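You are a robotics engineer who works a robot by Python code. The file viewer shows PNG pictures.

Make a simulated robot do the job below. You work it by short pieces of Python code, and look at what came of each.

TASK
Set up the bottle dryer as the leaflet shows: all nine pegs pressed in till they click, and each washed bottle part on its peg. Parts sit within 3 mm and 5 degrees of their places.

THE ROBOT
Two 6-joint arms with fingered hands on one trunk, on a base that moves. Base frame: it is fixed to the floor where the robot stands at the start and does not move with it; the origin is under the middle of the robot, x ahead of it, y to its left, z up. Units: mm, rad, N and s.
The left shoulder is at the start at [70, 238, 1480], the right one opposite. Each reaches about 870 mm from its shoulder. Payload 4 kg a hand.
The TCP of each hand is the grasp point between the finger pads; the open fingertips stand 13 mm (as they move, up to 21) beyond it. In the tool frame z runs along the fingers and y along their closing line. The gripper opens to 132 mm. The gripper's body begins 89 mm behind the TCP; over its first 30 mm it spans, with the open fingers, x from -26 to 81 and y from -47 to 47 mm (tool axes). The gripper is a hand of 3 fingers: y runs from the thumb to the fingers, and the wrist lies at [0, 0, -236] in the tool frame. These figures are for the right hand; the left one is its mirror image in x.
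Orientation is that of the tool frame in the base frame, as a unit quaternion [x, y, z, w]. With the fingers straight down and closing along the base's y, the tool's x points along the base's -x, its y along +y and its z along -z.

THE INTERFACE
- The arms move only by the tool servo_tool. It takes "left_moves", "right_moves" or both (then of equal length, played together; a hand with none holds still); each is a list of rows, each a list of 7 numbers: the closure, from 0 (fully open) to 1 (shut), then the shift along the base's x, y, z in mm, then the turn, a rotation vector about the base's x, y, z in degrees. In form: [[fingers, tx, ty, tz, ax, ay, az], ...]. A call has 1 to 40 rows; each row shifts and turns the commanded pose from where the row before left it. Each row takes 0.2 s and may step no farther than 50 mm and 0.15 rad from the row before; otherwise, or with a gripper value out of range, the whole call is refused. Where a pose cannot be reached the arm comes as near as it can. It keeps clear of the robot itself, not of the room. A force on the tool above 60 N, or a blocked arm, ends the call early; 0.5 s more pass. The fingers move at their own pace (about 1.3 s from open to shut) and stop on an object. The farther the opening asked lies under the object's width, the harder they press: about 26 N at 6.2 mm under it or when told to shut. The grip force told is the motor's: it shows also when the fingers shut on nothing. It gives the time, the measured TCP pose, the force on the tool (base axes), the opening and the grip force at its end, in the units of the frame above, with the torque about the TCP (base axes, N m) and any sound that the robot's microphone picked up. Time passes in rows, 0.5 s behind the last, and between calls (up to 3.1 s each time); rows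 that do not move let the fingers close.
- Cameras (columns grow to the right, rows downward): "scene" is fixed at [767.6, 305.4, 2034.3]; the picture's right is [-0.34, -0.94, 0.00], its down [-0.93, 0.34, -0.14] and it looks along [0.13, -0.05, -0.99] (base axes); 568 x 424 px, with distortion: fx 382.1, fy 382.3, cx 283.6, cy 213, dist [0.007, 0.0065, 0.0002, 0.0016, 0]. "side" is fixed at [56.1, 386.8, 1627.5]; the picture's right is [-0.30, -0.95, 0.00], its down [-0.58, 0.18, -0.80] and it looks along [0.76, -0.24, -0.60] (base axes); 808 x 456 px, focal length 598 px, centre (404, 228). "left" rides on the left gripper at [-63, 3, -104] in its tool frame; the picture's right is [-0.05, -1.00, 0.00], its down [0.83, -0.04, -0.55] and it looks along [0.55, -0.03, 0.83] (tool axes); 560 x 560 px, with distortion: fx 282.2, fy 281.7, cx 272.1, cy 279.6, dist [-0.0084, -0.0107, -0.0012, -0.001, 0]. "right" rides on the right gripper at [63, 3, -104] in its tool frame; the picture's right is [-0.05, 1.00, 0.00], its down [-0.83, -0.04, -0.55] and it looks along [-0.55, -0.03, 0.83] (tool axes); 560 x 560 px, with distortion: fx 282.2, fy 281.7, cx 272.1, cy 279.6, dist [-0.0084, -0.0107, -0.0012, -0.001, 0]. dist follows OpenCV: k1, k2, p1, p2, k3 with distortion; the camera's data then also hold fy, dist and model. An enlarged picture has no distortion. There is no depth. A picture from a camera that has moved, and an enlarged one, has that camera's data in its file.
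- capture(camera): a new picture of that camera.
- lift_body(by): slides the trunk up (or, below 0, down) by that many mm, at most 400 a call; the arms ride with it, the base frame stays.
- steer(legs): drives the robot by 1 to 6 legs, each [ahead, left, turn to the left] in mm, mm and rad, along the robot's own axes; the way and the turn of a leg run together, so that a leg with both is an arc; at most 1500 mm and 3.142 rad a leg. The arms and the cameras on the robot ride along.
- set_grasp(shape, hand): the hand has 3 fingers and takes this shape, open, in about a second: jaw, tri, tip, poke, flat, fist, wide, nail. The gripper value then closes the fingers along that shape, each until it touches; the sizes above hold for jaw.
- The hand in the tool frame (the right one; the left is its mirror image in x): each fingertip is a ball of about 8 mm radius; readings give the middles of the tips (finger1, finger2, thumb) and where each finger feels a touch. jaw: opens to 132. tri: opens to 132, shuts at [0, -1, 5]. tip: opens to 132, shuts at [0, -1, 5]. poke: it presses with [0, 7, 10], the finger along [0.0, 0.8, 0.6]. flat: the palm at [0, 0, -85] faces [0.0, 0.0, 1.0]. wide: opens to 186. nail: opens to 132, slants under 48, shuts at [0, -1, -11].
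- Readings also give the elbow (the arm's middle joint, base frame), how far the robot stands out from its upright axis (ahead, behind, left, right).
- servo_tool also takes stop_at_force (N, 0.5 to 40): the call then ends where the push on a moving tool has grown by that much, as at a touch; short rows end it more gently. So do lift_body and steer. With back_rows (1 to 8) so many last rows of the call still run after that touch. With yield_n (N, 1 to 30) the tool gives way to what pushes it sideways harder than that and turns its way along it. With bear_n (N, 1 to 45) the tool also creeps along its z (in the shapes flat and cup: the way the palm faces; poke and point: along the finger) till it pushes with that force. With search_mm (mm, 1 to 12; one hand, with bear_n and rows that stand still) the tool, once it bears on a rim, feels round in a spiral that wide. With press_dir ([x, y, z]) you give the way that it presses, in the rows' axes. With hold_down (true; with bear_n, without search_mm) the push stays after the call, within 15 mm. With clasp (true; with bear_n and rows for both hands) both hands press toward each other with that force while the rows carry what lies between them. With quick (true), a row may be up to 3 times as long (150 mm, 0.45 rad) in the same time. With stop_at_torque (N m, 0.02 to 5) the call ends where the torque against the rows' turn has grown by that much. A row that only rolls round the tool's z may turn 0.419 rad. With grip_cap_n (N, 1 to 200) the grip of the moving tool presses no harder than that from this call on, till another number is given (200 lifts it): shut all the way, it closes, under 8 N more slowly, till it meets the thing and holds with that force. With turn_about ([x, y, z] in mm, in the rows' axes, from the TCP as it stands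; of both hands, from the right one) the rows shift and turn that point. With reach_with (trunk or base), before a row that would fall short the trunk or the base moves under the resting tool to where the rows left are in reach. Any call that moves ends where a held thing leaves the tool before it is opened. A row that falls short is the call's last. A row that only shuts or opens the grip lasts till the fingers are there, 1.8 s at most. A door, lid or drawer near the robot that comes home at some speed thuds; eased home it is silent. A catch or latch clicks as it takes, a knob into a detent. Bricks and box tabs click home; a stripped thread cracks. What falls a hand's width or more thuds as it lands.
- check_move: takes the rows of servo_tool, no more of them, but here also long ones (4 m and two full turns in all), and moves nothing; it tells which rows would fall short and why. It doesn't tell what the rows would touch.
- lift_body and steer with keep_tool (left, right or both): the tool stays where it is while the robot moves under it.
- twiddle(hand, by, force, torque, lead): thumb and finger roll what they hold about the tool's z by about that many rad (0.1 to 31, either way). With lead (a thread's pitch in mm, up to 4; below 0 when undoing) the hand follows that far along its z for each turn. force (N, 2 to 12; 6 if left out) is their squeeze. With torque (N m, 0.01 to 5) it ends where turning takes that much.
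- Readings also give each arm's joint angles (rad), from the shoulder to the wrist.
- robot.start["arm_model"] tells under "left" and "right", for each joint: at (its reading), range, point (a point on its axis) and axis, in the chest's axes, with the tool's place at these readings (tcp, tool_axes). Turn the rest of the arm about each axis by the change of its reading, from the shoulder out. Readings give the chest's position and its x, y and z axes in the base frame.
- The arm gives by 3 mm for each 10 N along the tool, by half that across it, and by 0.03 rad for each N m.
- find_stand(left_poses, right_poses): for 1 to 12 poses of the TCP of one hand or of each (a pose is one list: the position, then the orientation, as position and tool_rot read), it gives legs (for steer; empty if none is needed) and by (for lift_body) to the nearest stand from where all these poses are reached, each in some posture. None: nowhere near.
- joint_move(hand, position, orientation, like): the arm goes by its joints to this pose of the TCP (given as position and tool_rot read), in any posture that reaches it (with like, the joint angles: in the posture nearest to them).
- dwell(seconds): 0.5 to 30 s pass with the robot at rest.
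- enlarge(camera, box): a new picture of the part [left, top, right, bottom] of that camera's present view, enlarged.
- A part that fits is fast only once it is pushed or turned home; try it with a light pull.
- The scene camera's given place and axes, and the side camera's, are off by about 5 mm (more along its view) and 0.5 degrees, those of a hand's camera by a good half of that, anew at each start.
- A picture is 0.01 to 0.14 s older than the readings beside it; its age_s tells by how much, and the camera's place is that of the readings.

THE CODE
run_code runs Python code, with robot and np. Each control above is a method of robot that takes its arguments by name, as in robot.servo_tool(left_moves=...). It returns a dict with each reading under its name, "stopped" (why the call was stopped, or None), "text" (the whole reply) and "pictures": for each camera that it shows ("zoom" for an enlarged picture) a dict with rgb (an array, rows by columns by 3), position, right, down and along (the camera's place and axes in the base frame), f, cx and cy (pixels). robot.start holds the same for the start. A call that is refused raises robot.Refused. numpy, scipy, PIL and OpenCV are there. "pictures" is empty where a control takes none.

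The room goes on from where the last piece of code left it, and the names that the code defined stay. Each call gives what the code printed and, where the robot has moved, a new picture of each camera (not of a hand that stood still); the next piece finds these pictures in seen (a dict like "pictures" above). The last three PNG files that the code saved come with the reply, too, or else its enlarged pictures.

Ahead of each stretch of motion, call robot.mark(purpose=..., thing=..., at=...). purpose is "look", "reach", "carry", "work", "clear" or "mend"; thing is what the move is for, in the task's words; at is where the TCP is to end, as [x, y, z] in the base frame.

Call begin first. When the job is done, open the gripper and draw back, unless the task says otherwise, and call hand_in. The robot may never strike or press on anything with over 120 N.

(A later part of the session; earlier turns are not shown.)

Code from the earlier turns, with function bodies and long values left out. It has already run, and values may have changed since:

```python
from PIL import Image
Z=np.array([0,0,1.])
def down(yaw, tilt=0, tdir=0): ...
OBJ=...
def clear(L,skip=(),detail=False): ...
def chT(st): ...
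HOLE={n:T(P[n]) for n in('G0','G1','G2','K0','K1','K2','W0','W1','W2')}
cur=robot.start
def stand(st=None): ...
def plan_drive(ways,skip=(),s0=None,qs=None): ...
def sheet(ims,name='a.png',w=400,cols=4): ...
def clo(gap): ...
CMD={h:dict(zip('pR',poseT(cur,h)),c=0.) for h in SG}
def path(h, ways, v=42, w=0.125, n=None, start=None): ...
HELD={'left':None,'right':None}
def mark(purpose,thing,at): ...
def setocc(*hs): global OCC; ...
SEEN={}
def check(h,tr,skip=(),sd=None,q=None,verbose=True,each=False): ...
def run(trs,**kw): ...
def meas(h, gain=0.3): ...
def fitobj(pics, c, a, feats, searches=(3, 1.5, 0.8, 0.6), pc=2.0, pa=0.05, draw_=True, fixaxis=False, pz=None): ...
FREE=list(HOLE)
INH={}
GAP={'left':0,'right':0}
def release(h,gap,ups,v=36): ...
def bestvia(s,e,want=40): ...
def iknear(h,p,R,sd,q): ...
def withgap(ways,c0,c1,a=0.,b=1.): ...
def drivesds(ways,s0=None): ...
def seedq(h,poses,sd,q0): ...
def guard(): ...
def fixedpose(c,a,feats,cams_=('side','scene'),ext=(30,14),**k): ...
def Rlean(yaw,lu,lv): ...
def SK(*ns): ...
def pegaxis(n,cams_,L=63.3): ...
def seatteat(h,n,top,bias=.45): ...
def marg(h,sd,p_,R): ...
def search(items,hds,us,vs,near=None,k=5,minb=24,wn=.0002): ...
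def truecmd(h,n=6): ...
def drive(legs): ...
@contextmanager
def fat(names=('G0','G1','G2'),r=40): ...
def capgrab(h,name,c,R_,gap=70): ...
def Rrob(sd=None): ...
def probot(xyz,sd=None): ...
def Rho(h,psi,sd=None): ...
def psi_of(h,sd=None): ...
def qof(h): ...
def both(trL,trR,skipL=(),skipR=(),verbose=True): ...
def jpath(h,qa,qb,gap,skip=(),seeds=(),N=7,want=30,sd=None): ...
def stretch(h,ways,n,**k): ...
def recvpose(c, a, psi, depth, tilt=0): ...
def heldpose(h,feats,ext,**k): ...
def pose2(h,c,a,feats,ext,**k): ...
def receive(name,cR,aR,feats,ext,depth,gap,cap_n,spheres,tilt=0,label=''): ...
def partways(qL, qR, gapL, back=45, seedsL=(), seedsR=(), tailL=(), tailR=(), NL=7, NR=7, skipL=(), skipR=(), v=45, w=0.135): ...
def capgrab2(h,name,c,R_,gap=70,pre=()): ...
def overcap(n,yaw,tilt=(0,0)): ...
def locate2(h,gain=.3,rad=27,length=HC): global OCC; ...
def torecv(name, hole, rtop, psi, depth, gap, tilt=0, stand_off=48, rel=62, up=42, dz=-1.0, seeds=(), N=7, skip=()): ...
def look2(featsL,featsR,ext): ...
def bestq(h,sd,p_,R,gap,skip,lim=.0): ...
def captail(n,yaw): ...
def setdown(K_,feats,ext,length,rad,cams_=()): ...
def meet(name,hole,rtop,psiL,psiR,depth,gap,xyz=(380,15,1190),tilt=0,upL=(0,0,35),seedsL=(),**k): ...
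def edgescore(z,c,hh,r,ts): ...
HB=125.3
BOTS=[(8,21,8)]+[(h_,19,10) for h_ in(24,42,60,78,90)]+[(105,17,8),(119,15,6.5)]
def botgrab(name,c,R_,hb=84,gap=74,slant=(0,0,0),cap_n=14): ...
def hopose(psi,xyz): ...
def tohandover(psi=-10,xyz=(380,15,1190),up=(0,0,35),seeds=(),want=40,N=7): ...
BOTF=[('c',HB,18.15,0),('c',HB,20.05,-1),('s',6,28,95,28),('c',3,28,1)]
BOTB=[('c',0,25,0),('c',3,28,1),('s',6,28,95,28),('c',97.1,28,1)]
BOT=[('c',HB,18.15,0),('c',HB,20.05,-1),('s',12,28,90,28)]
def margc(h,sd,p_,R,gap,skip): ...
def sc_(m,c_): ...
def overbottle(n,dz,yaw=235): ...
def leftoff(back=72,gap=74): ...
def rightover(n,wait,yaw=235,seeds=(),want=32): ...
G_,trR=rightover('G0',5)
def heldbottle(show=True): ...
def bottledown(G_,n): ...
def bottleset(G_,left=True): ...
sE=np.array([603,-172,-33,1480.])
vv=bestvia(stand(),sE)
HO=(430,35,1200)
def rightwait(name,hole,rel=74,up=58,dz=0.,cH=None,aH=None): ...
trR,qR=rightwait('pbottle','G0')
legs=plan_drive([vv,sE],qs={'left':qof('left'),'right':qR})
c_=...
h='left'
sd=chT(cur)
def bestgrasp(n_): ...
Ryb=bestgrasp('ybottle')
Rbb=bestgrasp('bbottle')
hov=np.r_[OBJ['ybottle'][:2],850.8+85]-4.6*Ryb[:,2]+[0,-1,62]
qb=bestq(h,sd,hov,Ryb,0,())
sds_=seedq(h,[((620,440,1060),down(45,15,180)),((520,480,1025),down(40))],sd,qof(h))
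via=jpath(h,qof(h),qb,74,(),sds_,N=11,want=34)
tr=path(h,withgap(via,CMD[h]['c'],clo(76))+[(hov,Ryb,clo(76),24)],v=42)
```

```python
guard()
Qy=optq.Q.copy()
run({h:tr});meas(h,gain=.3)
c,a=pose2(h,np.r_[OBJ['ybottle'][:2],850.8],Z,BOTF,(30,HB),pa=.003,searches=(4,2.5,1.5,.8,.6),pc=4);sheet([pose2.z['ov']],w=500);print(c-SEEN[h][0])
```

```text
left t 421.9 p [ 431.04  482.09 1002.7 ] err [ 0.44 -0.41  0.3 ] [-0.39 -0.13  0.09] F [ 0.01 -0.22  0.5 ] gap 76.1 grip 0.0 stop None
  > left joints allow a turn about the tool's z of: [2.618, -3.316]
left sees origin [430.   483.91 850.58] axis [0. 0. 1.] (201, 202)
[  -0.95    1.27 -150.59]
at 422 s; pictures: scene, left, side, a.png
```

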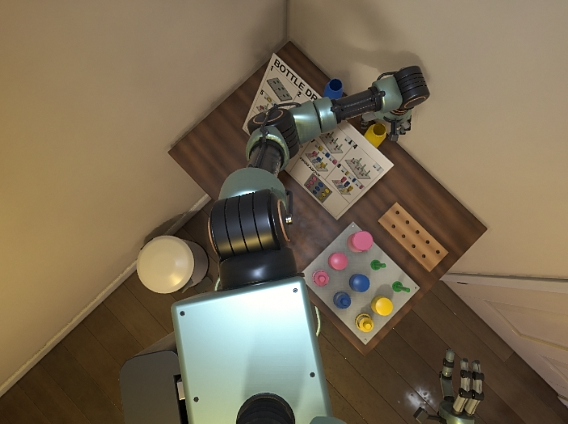

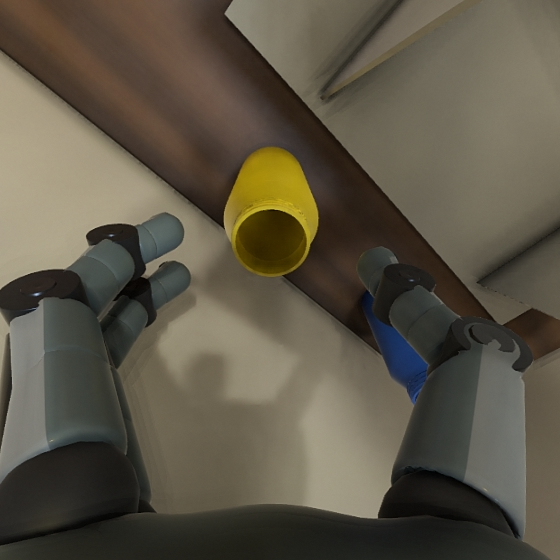

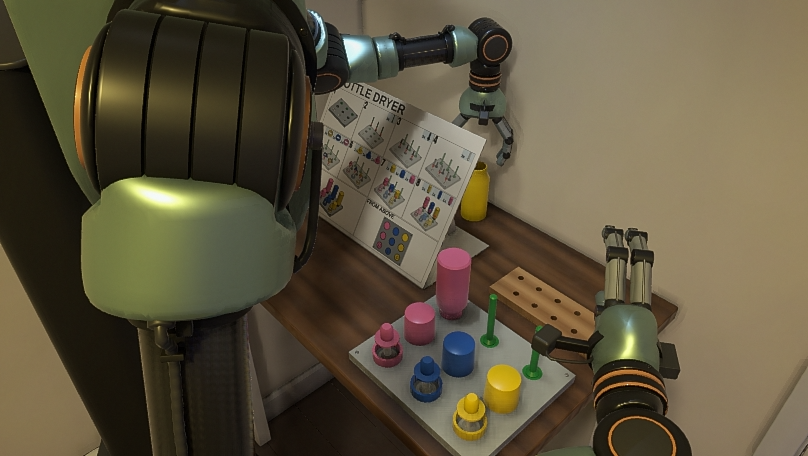

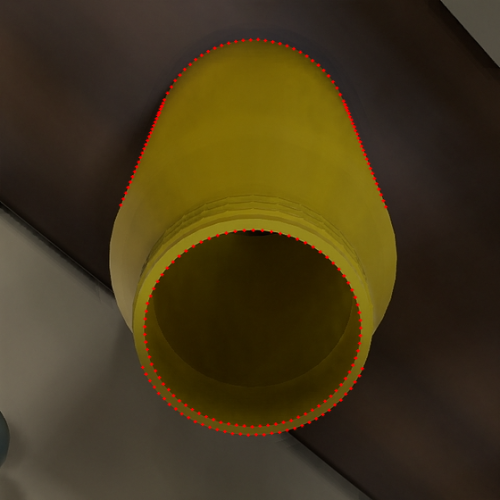

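```python
guard()
c,a=botgrab('ybottle',c,Ryb,hb=85)
assert HELD['left'] is not None
sds_=seedq(h,[((500,480,985),down(40)),((600,465,1030),down(45,10,180))],sd,qof(h))
trL,pL,RL,qL=tohandover(-20,HO,up=(0,0,28),seeds=sds_,want=32,N=11)
check('left',trL,(),each=True);print(both(trL,[dict(CMD['right'])],verbose=False))
```

```text
[429.14 483.2  941.  ]
left 5 rows; clearance (26.1, 'bwall', 3, 1) joint margin (0.41, 'j5', 0) max dq 0.05 q end [ 0.21  0.61  0.    1.21  0.6  -1.48 -0.5 ]
left t 423.4 p [429.33 483.65 940.2 ] err [ 0.2   0.45 -0.8 ] [-0.11  0.23  0.09] F [-0.02 -0.76  0.2 ] gap 75.8 grip 0.0 stop None
  > left joints allow a turn about the tool's z of: [2.443, -3.491]
left sees origin [429.42 483.14 851.11] axis [0. 0. 1.] (201, 202)
ball-p [-1.76  1.22  3.56]
left t 424.9 p [429.02 483.68 940.3 ] err [-0.12  0.49 -0.7 ] [-0.11  0.23  0.09] F [ 0.29 -0.8  -0.4 ] gap 49.3 grip 13.9 stop None
  > left_touch: [[-9.5, 27.2, 4.6], [8.8, 25.8, 6.4], [-0.3, -27.2, 4.3]]
  > left joints allow a turn about the tool's z of: [2.443, -3.491]
left sees origin [427.86 481.36 851.8 ] axis [-0.01  0.01  1.  ] (201, 201)
(array([-2.67, -0.52, 88.01]), array([ 0.01, -0.  , -1.  ]))
0 [429. 483. 955.] [ 0.2   0.63  0.    1.26  0.62 -1.52 -0.48] (-1.0, 'table', 50)
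1 [431. 483. 971.] [ 0.2   0.65  0.    1.31  0.64 -1.56 -0.45] (15.1, 'table', 49)
2 [478. 475. 982.] [ 0.27  0.57  0.    1.31  0.62 -1.64 -0.36] (24.1, 'table', 49)
3 [519. 466. 994.] [ 0.31  0.51  0.    1.32  0.62 -1.71 -0.28] (30.1, 'leaf', 40)
4 [ 558.  453. 1008.] [ 0.34  0.47  0.    1.35  0.66 -1.76 -0.23] (34.0, 'bwall', 55)
5 [ 594.  436. 1024.] [ 0.35  0.43  0.    1.39  0.73 -1.79 -0.2 ] (31.5, 'leaf', 30)
6 [ 628.  414. 1041.] [ 0.34  0.41  0.    1.44  0.83 -1.81 -0.18] (36.2, 'leaf', 30)
7 [ 657.  390. 1058.] [ 0.32  0.39  0.    1.5   0.94 -1.8  -0.16] (49.1, 'leaf', 30)
8 [ 683.  366. 1076.] [ 0.29  0.38  0.    1.56  1.06 -1.78 -0.14] (64.1, 'leaf', 31)
9 [ 707.  341. 1094.] [ 0.26  0.36  0.    1.6   1.18 -1.75 -0.13] (80.4, 'leaf', 31)
10 [ 728.  317. 1112.] [ 0.22  0.34  0.    1.64  1.28 -1.71 -0.12] (82.3, 'leaf', 59)
11 [ 747.  294. 1130.] [ 0.19  0.31  0.    1.67  1.38 -1.68 -0.11] (78.7, 'leaf', 59)
12 [ 764.  272. 1148.] [ 0.16  0.28  0.    1.69  1.47 -1.64 -0.11] (76.2, 'leaf', 59)
13 [ 780.  251. 1166.] [ 0.12  0.23  0.    1.71  1.55 -1.6  -0.11] (75.4, 'leaf', 58)
14 [ 795.  230. 1184.] [ 0.09  0.17  0.    1.72  1.62 -1.57 -0.12] (74.3, 'leaf', 53)
15 [ 804.  217. 1196.] [ 0.07  0.13  0.    1.73  1.65 -1.56 -0.13] (75.8, 'leaf', 53)
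16 [ 807.  212. 1200.] [ 0.06  0.11  0.    1.73  1.67 -1.56 -0.13] (77.7, 'leaf', 53)
left 17 rows; clearance (-1.0, 'table', 50, 0) joint margin (0.2, 'j5', 6) max dq 0.12 q end [ 0.06  0.11  0.    1.73  1.67 -1.56 -0.13]
(-1.0, 0.2, np.float64(27.34380831921211))
at 425 s; pictures: scene, left, side, a.png
```

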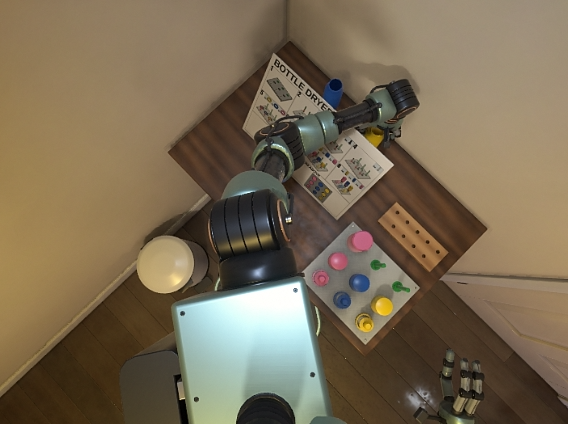

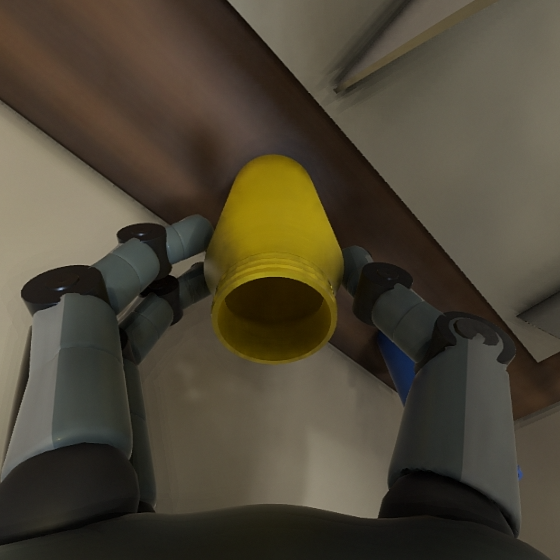

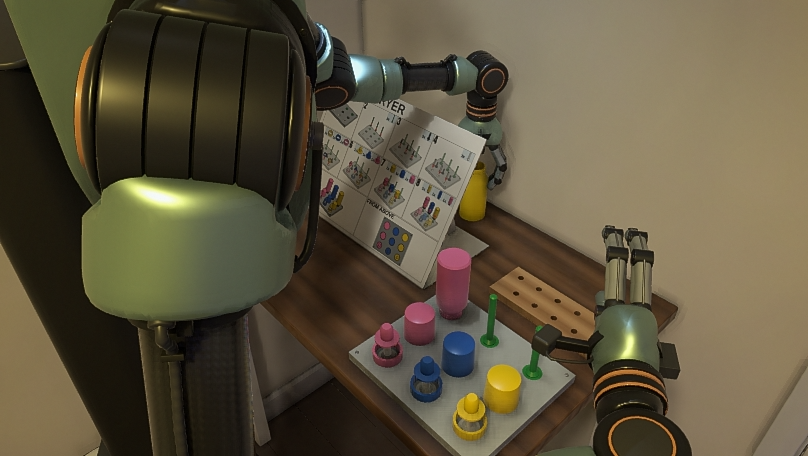

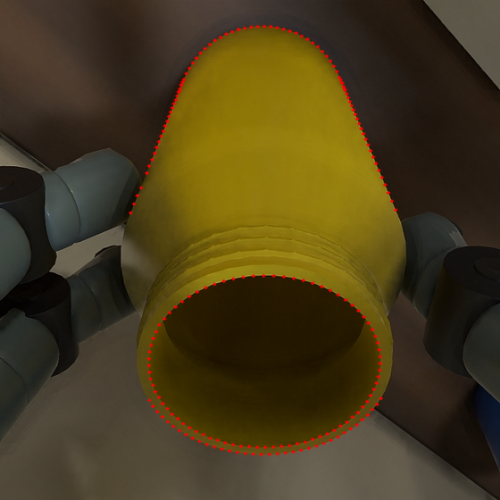

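```python
guard()
mark('carry','yellow bottle',pL)
run({'left':trL});assert cur['left_finger_gap']>44
cR,aR=look2(BOTF,BOTB,(30,HB))
d_=(cR-SEEN['right'][0])@SEEN['right'][1];assert np.abs(d_-[11.3,.9,35.6]).max()<9 and fitobj.q[0]>150
r_=receive('ybottle',cR,aR,BOTB,(30,HB),25,73,14,BOTS,tilt=-20,label='yellow bottle')
```

```text
left t 428.8 p [ 808.29  211.37 1199.9 ] err [ 1.11 -0.54 -0.1 ] [-0.05  0.13  0.09] F [ 0.77 -0.24 -0.5 ] gap 49.2 grip 14.1 stop None
  > left_touch: [[-9.9, 26.4, 5.6], [9.1, 25.9, 4.9], [-0.7, -26.5, 4.2]]
  > left joints allow a turn about the tool's z of: [2.793, -3.142]
left sees origin [ 880.63  163.42 1197.37] axis [-0.84  0.53  0.04] (198, 201)
(array([ 0.91,  0.02, 87.86]), array([-0.03,  0.  , -1.  ]))
right sees origin [ 884.19  164.62 1198.44] axis [-0.85  0.53  0.05] (188, 191)
in right tool frame [ 9.75 -0.75 36.14] [0.36 0.05 0.93]
right t 430.2 p [ 865.13  174.63 1198.3 ] err [ 0.6  -0.82 -0.45] [ 0.03  0.12 -0.01] F [-0.27  0.13  0.3 ] gap 72.5 grip 0.0 stop None
  > left_touch: [[-9.9, 27.2, 4.7], [8.9, 25.5, 5.4], [-1.0, -27.2, 4.3]]
  > right joints allow a turn about the tool's z of: [4.363, -1.571]
right sees origin [ 883.12  164.47 1197.61] axis [-0.85  0.53  0.05] (184, 188)
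ball plane centre in tool [0.76 1.64 4.68] axis [0.34 0.   0.94]
right t 431.7 p [ 865.41  174.28 1198.3 ] err [ 0.88 -1.17 -0.45] [-0.04  0.03  0.1 ] F [-0.89  1.18  0.5 ] gap 49.7 grip 14.8 stop None
  > left_touch: [[-9.7, 26.7, 4.9], [8.0, 25.6, 4.9], [-1.2, -27.4, 4.1]]
  > right_touch: [[10.0, 27.7, 5.5], [-9.6, 27.5, 4.1], [-0.2, -26.8, 3.8]]
  > right joints allow a turn about the tool's z of: [4.363, -1.571]
[[12.2, 34.2, 5.1], [-12.4, 32.3, 5.5], [-0.2, -33.0, 3.5]] left F [ 0.07 -0.8  -1.  ] left gap 49.2
right sees origin [ 883.67  164.01 1196.92] axis [-0.85  0.53  0.06] (179, 184)
(array([ -7.91,   0.9 , -19.09]), array([0.34, 0.01, 0.94]))
at 432 s; pictures: scene, right, left, side, b.png, a.png
```

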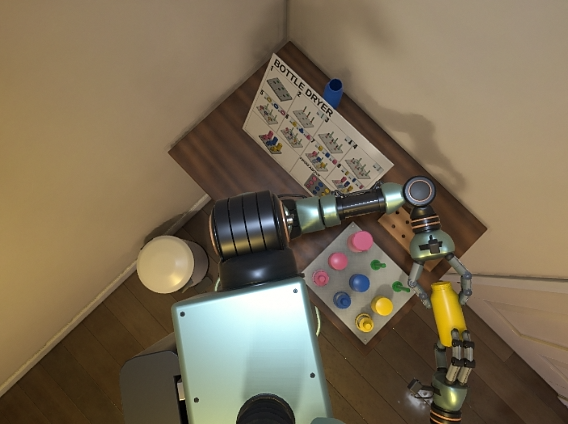

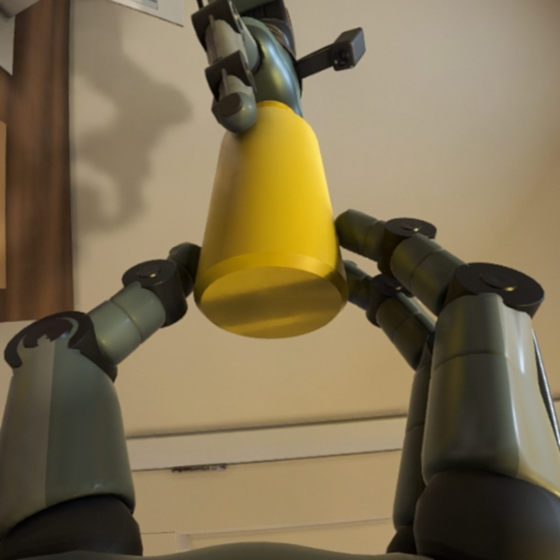

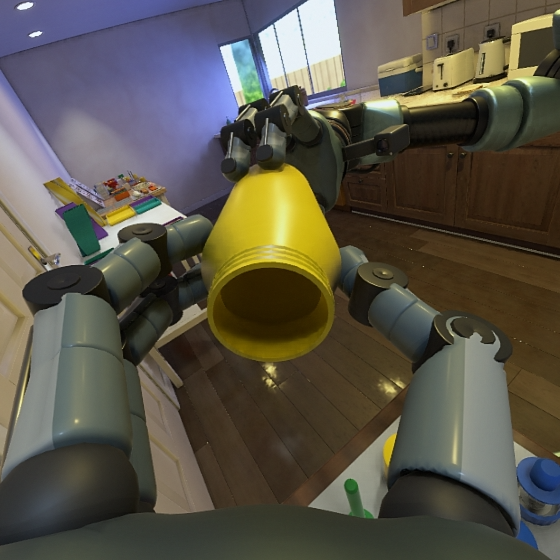

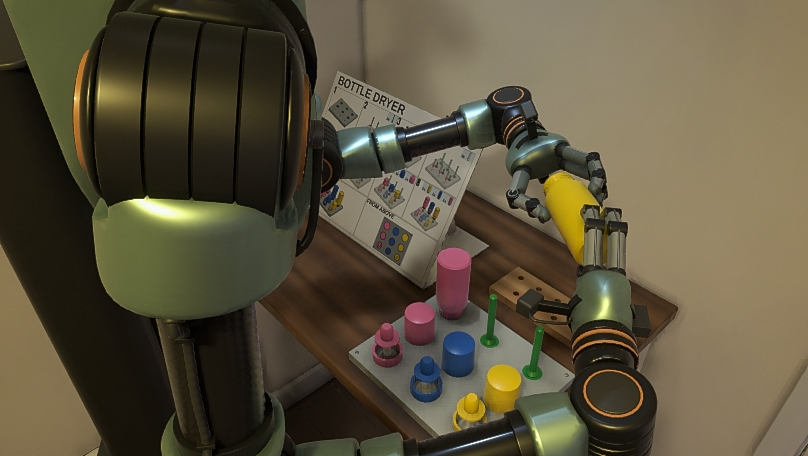

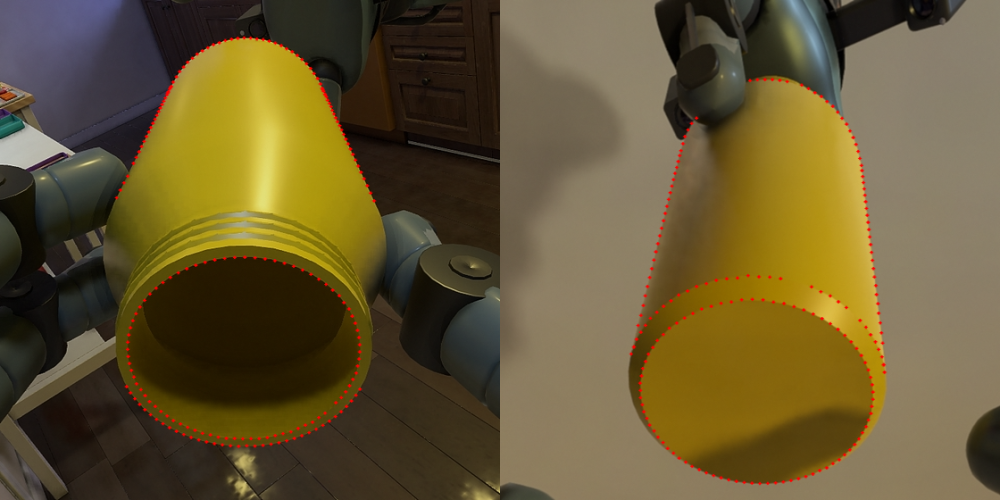

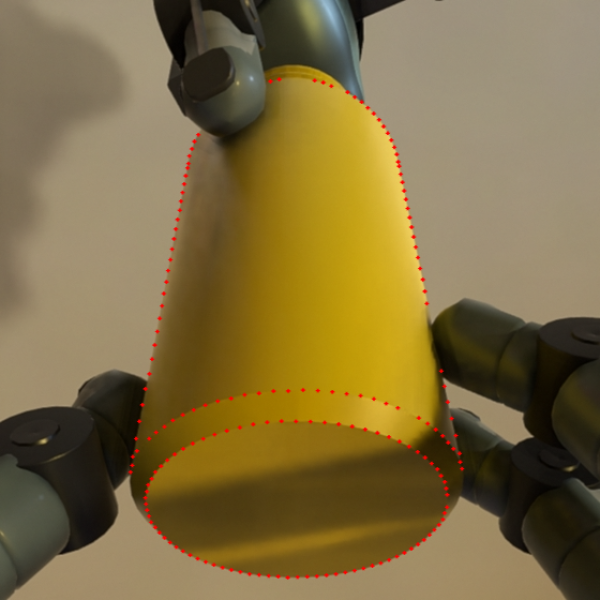

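```python
guard()
import inspect
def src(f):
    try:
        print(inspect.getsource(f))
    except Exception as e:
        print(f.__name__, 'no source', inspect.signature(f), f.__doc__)
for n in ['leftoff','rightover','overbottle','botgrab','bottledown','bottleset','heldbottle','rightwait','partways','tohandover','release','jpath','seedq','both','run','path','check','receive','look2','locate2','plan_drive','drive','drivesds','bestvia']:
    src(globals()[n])
print(cur('left'),cur('right'))
print(HELD,INH,GAP)
```

```text
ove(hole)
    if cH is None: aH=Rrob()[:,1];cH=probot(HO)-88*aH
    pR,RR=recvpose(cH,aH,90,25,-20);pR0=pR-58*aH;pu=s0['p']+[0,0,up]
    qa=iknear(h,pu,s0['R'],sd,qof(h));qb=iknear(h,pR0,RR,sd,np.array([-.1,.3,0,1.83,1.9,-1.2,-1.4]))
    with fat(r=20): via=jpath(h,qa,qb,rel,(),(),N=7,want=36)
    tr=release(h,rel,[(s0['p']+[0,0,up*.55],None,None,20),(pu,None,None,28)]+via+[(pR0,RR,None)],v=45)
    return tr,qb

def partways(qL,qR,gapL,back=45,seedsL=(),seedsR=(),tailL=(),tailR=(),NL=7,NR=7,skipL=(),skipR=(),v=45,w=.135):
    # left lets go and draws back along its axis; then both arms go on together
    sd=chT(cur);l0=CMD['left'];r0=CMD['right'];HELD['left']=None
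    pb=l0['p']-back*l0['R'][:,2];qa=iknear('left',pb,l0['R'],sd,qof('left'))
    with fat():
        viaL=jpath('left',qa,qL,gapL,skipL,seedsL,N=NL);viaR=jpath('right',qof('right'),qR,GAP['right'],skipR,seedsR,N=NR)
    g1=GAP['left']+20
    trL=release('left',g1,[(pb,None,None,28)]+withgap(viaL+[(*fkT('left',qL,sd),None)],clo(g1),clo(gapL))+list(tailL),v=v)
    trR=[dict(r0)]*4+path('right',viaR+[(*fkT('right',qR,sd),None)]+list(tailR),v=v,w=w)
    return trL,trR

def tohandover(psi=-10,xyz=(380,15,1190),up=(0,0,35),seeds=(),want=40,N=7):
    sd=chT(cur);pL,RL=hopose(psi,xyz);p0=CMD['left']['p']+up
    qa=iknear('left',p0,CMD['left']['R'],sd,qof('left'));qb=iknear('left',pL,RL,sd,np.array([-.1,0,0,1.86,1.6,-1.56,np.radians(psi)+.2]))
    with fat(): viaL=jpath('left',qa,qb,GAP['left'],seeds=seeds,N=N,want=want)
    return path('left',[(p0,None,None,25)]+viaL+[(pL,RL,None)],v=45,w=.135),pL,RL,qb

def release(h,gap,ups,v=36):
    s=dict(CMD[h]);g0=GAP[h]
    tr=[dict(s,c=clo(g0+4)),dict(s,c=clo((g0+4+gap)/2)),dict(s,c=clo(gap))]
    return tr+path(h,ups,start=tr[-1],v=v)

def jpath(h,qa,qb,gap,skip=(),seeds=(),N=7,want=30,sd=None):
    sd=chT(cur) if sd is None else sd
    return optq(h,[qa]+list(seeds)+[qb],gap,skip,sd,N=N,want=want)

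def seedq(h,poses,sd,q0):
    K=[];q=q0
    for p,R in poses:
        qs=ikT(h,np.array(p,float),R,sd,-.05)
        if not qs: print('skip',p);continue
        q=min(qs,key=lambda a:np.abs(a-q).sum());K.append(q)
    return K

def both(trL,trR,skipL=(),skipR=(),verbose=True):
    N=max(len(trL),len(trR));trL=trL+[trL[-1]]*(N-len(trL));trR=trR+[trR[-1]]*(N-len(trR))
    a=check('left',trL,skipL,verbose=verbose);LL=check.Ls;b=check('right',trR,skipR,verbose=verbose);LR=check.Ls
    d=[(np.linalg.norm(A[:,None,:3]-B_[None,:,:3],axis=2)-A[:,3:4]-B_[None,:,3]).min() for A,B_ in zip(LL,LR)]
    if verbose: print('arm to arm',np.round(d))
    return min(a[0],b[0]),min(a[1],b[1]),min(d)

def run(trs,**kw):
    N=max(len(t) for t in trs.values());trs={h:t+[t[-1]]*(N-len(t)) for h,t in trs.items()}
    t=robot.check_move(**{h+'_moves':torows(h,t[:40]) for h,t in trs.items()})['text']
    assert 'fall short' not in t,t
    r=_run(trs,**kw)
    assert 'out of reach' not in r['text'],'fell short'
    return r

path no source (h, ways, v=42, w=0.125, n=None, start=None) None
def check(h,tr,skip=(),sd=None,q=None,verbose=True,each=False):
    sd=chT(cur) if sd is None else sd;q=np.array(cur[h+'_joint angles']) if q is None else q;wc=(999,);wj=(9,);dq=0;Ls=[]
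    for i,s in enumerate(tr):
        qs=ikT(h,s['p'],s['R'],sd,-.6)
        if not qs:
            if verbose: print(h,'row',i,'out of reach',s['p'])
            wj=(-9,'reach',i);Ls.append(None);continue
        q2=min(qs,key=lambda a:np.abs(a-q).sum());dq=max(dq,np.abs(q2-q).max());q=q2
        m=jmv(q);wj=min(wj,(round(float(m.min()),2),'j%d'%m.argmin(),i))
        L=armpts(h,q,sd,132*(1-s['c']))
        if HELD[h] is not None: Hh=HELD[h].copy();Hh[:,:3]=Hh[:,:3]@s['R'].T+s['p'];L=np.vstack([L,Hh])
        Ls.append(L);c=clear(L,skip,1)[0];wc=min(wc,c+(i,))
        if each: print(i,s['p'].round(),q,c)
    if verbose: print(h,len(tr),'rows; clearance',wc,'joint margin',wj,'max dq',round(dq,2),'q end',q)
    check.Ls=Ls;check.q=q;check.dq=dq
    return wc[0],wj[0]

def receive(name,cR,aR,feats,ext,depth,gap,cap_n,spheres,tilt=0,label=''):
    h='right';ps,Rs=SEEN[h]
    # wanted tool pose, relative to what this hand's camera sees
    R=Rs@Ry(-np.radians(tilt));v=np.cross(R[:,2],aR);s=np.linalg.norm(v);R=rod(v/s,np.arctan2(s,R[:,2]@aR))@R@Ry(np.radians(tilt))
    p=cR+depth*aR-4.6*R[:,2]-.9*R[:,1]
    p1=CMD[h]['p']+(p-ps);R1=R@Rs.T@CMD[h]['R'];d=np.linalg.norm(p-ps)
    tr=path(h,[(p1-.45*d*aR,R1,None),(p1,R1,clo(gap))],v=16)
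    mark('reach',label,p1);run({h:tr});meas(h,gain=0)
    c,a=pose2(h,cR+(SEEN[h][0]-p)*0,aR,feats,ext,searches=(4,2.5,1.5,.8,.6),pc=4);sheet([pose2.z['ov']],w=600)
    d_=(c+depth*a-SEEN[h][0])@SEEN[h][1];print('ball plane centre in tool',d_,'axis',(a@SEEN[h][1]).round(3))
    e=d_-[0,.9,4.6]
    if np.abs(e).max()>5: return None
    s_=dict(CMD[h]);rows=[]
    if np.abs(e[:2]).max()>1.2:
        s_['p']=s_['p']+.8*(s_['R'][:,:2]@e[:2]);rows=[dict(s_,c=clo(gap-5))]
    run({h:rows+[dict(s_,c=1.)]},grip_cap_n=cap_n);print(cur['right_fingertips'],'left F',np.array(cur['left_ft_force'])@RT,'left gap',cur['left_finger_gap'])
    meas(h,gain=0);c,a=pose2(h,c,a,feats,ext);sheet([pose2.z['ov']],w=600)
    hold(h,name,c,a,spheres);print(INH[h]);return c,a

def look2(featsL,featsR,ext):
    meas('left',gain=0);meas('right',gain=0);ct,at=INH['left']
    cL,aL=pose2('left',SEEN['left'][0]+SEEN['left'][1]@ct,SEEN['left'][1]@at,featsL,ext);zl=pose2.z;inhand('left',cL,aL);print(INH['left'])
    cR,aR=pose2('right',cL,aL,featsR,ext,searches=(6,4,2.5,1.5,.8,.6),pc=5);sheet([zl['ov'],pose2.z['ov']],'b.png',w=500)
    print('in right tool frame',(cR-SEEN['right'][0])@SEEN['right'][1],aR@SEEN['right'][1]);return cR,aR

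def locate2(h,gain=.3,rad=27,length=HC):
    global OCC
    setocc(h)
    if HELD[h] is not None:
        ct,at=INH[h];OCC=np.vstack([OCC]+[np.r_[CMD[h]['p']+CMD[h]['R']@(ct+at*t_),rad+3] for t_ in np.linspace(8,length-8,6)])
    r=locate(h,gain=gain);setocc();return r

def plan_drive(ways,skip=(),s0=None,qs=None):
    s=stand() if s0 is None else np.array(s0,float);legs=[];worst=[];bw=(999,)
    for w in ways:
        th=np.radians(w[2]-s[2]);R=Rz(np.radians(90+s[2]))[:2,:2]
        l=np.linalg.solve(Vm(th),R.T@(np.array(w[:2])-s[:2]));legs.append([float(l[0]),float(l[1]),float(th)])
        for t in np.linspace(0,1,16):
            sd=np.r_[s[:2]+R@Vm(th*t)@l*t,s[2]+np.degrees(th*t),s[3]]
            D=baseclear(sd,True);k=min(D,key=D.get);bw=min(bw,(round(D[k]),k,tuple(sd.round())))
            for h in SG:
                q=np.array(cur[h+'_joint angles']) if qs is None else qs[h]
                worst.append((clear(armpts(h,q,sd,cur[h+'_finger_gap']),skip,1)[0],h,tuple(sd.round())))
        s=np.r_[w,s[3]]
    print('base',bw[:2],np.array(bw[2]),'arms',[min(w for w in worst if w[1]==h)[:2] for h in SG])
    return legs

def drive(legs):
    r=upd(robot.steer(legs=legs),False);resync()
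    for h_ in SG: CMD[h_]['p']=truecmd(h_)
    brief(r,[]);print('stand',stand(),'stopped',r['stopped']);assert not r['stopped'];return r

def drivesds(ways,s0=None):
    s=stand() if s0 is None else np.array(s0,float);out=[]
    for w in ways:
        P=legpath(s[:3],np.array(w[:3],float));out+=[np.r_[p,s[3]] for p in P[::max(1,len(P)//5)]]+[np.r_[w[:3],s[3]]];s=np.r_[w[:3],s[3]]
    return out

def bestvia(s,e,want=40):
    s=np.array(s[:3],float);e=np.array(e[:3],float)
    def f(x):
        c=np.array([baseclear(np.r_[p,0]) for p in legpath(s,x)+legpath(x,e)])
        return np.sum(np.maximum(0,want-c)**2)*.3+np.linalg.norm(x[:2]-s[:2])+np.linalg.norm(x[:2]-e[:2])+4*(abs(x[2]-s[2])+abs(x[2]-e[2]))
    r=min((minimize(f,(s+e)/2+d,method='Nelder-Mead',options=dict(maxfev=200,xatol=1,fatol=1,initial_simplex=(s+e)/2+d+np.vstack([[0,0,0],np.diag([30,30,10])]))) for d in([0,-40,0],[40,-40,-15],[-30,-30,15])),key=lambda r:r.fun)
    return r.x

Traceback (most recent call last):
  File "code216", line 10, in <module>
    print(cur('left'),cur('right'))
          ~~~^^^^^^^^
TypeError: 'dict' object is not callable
at 432 s; pictures: none, as the robot has not moved
```

```python
guard()
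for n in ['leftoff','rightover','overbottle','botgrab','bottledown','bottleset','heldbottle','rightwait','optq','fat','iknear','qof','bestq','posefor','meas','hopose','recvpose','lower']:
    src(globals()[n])
```

```text
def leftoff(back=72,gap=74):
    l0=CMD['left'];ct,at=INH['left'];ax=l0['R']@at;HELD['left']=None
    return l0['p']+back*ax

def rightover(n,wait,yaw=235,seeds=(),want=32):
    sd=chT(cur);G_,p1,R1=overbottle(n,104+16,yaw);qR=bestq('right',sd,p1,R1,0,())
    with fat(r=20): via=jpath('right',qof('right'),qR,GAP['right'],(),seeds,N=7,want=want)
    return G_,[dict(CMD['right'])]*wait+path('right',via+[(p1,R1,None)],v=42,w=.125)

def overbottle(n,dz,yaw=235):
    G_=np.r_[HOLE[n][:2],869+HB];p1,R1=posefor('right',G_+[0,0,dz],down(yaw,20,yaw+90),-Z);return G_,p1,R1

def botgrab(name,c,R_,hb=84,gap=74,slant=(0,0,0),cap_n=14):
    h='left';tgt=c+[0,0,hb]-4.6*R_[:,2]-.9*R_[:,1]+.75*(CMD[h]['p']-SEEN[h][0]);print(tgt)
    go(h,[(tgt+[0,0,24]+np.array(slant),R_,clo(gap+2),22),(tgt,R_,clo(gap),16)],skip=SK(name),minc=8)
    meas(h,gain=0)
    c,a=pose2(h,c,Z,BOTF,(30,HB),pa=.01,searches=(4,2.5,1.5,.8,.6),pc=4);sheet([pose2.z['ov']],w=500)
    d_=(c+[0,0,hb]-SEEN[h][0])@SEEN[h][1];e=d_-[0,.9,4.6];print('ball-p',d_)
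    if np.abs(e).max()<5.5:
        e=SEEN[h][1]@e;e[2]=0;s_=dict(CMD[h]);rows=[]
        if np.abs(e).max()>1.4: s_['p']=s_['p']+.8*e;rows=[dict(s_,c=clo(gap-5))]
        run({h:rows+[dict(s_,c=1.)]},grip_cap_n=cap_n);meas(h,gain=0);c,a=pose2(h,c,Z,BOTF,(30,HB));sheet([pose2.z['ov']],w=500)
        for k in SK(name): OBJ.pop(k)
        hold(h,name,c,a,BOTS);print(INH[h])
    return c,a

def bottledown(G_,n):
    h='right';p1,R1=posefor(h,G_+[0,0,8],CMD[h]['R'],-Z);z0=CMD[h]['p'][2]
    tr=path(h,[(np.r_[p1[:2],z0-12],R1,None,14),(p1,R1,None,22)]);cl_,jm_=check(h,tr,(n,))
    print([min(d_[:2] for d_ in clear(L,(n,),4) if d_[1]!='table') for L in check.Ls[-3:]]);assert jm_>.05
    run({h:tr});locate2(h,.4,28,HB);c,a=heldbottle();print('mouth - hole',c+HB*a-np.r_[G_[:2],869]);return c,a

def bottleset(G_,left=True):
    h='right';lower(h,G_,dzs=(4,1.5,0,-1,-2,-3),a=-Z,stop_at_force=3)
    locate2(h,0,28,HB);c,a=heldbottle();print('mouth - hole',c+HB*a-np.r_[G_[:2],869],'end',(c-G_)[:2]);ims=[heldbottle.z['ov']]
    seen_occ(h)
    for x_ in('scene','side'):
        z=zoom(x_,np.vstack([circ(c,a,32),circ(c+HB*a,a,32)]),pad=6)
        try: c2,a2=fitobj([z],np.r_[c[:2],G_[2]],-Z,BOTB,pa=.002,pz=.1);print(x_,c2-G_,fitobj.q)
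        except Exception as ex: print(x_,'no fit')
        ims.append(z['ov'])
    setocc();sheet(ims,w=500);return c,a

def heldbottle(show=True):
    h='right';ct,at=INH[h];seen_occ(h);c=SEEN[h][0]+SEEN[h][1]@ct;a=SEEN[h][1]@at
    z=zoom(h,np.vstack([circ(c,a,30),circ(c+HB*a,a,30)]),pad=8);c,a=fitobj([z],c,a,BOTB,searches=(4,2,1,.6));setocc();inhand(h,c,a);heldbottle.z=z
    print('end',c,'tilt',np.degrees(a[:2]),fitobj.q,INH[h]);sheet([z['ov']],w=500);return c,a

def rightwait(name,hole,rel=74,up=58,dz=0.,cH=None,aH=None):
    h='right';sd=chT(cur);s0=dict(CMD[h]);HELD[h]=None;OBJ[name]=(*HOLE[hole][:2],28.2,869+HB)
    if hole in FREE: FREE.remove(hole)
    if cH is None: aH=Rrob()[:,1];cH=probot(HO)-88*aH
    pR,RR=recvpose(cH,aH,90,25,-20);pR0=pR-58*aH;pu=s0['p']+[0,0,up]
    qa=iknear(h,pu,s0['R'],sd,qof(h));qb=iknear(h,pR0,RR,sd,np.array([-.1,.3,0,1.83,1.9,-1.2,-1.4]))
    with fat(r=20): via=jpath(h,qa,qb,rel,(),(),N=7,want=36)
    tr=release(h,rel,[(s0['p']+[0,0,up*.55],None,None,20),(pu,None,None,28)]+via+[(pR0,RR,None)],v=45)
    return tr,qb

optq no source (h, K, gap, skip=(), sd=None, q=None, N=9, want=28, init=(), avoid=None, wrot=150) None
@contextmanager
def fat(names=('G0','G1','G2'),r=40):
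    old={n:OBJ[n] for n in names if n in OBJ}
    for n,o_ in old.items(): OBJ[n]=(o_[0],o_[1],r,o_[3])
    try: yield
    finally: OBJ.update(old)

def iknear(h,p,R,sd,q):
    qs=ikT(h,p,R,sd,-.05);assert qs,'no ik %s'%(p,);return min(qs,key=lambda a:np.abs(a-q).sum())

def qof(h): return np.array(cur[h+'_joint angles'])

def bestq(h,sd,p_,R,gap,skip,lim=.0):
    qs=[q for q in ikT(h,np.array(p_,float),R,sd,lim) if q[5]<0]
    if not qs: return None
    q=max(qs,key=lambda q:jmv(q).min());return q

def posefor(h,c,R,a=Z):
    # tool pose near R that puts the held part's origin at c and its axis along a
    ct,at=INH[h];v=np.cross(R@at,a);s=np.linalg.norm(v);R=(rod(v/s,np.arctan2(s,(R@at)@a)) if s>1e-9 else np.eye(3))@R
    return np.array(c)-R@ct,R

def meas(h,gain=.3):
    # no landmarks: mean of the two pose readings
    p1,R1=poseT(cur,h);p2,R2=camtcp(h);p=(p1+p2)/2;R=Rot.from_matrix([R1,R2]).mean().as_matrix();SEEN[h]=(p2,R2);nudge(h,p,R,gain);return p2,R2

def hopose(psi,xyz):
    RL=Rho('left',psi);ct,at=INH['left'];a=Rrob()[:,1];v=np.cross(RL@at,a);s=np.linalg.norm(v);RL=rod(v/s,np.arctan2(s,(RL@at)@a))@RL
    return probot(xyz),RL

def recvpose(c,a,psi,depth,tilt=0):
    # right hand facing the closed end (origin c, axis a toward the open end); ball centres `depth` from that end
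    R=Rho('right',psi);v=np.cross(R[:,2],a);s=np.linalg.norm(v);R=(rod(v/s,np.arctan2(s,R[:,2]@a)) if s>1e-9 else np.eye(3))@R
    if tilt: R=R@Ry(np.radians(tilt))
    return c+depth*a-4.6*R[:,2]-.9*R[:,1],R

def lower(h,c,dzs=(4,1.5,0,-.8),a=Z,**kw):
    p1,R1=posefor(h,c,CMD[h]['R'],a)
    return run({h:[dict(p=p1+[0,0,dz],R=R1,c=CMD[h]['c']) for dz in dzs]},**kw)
at 432 s; pictures: none, as the robot has not moved
```

```python
guard()
print({k:v for k,v in cur.items() if k not in('text','pictures')})
print(CMD);print(INH,GAP);print({k:(None if v is None else v.shape) for k,v in HELD.items()});print(OBJ);print(FREE);print(stand());print(Qy, Rbb, HO, S4)
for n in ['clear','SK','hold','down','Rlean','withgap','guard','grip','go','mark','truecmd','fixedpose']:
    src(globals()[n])
```

```text
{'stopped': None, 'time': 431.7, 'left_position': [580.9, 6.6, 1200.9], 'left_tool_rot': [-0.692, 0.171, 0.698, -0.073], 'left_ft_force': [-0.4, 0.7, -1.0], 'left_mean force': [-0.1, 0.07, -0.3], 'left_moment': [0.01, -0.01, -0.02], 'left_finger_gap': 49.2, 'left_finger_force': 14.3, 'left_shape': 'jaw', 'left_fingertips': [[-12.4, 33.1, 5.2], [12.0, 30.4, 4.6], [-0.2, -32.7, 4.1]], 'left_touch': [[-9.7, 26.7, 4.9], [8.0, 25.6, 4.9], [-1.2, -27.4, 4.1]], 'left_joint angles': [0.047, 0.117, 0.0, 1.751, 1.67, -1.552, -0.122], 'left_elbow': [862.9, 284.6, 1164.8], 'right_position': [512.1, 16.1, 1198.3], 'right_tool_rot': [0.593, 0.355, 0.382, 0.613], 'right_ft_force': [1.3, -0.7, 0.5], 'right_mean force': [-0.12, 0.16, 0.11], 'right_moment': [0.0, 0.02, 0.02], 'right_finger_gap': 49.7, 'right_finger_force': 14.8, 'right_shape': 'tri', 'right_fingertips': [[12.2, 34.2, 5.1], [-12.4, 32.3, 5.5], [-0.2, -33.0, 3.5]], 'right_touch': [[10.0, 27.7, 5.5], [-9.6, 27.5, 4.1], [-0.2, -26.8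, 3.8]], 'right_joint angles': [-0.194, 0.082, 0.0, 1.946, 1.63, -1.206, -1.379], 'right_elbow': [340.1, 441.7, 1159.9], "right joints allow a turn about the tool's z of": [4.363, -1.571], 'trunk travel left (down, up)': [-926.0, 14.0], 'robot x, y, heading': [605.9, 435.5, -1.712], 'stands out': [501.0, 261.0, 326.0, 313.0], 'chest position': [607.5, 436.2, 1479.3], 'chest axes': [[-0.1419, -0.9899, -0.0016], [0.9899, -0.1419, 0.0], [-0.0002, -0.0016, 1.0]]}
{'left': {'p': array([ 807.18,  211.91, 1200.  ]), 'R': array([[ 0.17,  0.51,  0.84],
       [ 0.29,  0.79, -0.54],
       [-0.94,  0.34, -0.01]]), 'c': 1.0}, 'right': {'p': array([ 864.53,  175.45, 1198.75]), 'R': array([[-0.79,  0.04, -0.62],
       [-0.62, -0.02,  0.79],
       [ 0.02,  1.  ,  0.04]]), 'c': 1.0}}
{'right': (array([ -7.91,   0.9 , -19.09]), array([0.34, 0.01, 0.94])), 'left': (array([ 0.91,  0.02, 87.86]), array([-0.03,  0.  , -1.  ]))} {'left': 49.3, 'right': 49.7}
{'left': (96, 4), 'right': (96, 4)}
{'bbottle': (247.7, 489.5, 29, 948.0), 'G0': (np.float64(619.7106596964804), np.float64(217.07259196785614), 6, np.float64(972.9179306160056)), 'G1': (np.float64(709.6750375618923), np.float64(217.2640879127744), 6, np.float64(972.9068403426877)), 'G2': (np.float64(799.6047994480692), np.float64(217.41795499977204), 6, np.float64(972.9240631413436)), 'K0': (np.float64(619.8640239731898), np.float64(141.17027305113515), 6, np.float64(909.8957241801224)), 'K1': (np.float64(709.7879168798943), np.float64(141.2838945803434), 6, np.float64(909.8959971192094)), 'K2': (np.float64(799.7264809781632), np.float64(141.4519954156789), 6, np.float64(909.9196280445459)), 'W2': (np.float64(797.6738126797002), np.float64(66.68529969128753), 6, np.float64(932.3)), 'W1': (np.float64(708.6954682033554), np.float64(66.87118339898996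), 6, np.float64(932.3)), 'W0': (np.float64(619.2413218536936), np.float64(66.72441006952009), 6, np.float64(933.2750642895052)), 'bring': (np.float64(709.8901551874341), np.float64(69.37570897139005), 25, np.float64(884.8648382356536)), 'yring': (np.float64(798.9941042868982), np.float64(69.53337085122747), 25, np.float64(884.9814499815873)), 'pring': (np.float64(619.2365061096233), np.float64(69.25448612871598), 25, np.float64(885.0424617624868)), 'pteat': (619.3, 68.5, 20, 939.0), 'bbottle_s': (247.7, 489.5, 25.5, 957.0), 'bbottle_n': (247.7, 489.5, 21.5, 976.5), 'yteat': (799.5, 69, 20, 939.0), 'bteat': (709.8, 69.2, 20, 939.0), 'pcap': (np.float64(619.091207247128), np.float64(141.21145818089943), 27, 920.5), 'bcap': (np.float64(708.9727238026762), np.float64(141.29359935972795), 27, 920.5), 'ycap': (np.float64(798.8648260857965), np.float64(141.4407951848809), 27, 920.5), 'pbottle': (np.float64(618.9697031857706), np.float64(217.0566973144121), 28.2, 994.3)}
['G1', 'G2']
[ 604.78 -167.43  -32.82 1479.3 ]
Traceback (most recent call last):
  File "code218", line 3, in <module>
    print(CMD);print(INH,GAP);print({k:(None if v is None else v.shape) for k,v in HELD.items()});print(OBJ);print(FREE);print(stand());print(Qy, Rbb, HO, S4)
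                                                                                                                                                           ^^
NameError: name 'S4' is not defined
at 432 s; pictures: none, as the robot has not moved
```

```python
guard()
print(Qy, Rbb, HO)
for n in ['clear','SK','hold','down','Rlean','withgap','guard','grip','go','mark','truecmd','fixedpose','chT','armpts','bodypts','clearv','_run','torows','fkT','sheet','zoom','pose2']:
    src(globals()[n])
```

```text
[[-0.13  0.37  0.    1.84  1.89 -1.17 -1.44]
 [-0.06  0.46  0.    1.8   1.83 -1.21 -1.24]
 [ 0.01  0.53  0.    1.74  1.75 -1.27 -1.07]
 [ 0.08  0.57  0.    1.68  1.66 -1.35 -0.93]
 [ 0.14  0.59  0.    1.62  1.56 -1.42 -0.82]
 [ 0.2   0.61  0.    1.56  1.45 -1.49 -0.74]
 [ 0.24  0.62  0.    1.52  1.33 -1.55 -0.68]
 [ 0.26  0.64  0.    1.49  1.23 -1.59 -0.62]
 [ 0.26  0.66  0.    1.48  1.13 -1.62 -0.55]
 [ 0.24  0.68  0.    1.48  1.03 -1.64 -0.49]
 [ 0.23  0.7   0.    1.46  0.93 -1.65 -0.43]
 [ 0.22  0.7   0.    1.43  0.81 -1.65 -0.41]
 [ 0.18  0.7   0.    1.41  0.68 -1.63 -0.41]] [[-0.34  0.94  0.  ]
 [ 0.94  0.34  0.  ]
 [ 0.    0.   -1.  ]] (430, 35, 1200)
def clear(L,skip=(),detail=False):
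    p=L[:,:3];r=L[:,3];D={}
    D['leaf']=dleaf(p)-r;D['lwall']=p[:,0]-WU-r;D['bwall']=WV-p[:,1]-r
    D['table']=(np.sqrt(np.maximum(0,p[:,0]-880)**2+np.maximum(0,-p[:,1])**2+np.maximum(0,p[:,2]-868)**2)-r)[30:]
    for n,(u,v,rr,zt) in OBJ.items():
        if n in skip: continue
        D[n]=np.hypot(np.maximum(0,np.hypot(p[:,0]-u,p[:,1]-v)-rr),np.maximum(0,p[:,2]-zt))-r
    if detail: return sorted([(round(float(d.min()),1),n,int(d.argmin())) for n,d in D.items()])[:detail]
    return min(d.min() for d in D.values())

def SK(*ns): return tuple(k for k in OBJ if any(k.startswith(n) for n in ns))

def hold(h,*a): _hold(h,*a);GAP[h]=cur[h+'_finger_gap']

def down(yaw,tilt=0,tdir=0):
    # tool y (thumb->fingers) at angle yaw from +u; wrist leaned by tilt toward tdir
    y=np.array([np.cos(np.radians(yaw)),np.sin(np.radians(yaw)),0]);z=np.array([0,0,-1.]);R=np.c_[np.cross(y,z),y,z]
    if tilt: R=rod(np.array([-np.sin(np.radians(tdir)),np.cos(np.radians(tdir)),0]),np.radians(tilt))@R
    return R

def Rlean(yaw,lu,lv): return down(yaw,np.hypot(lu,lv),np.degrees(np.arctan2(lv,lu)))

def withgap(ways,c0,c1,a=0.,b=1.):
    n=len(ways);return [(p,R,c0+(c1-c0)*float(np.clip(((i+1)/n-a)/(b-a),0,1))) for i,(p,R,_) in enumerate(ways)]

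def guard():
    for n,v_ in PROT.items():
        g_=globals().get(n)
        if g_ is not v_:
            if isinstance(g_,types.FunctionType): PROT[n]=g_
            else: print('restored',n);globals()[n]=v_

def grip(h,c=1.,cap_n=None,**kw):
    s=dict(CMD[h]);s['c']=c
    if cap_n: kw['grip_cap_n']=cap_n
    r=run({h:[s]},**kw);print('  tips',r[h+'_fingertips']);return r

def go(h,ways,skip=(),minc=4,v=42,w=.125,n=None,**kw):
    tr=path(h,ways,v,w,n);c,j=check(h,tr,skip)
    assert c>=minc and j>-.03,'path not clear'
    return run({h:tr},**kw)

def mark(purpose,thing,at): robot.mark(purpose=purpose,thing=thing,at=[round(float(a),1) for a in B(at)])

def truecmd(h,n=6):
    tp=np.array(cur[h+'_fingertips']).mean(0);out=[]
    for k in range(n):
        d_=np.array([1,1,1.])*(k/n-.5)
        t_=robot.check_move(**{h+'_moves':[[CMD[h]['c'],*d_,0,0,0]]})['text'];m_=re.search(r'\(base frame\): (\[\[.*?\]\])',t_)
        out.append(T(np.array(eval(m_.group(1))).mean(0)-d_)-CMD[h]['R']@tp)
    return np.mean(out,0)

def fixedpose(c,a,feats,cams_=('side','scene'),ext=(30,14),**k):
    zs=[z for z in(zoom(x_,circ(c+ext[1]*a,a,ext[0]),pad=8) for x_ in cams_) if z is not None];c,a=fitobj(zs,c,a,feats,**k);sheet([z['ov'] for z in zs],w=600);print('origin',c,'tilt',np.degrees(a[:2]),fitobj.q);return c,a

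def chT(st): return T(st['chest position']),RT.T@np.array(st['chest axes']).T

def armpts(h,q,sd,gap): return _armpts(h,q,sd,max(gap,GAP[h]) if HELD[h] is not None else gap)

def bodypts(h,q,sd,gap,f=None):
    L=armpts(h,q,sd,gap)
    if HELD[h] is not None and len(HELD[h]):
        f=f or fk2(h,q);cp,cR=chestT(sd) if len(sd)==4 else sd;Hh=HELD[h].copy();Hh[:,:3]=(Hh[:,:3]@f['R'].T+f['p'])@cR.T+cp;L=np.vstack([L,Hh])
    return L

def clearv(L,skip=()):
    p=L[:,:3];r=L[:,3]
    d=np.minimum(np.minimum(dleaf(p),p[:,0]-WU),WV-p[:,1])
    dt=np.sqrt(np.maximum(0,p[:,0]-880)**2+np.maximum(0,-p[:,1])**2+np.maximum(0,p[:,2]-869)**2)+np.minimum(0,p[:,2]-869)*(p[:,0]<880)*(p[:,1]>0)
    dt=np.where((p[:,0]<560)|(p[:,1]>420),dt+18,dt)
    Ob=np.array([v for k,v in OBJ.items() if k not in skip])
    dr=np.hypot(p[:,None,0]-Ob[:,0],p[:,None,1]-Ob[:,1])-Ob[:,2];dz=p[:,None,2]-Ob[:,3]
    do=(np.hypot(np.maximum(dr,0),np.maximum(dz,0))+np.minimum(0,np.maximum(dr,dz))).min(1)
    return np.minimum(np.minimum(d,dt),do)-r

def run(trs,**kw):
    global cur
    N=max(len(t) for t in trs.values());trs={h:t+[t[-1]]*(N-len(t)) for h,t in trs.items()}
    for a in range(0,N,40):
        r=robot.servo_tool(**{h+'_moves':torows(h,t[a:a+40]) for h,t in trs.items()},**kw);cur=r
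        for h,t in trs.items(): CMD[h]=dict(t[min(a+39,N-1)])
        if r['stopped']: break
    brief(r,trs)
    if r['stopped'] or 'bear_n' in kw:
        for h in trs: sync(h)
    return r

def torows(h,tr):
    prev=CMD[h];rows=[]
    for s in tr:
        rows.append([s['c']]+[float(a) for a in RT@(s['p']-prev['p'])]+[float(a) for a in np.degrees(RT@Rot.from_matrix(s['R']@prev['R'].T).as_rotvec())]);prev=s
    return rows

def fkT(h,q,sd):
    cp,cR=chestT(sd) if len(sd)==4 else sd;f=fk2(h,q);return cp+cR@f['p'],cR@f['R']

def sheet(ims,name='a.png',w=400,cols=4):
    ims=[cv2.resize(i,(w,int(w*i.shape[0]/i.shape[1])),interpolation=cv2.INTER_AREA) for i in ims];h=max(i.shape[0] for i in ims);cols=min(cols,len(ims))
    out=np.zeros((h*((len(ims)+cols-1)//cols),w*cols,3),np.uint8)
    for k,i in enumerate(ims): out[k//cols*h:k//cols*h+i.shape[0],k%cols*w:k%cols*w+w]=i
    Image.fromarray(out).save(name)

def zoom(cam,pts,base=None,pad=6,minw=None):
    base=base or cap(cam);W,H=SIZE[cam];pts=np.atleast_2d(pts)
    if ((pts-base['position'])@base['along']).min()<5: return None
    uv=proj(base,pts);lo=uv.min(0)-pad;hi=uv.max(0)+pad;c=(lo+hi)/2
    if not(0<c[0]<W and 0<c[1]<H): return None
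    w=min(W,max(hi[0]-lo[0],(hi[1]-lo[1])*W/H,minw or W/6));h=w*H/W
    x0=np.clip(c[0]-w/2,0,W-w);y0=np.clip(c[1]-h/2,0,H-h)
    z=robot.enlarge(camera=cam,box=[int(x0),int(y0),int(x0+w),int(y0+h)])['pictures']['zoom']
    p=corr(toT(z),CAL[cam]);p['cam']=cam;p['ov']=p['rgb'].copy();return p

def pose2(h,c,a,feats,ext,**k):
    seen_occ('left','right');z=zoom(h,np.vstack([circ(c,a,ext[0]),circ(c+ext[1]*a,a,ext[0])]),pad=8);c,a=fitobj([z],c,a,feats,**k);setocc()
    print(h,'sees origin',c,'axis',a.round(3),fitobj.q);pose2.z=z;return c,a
at 432 s; pictures: none, as the robot has not moved
```

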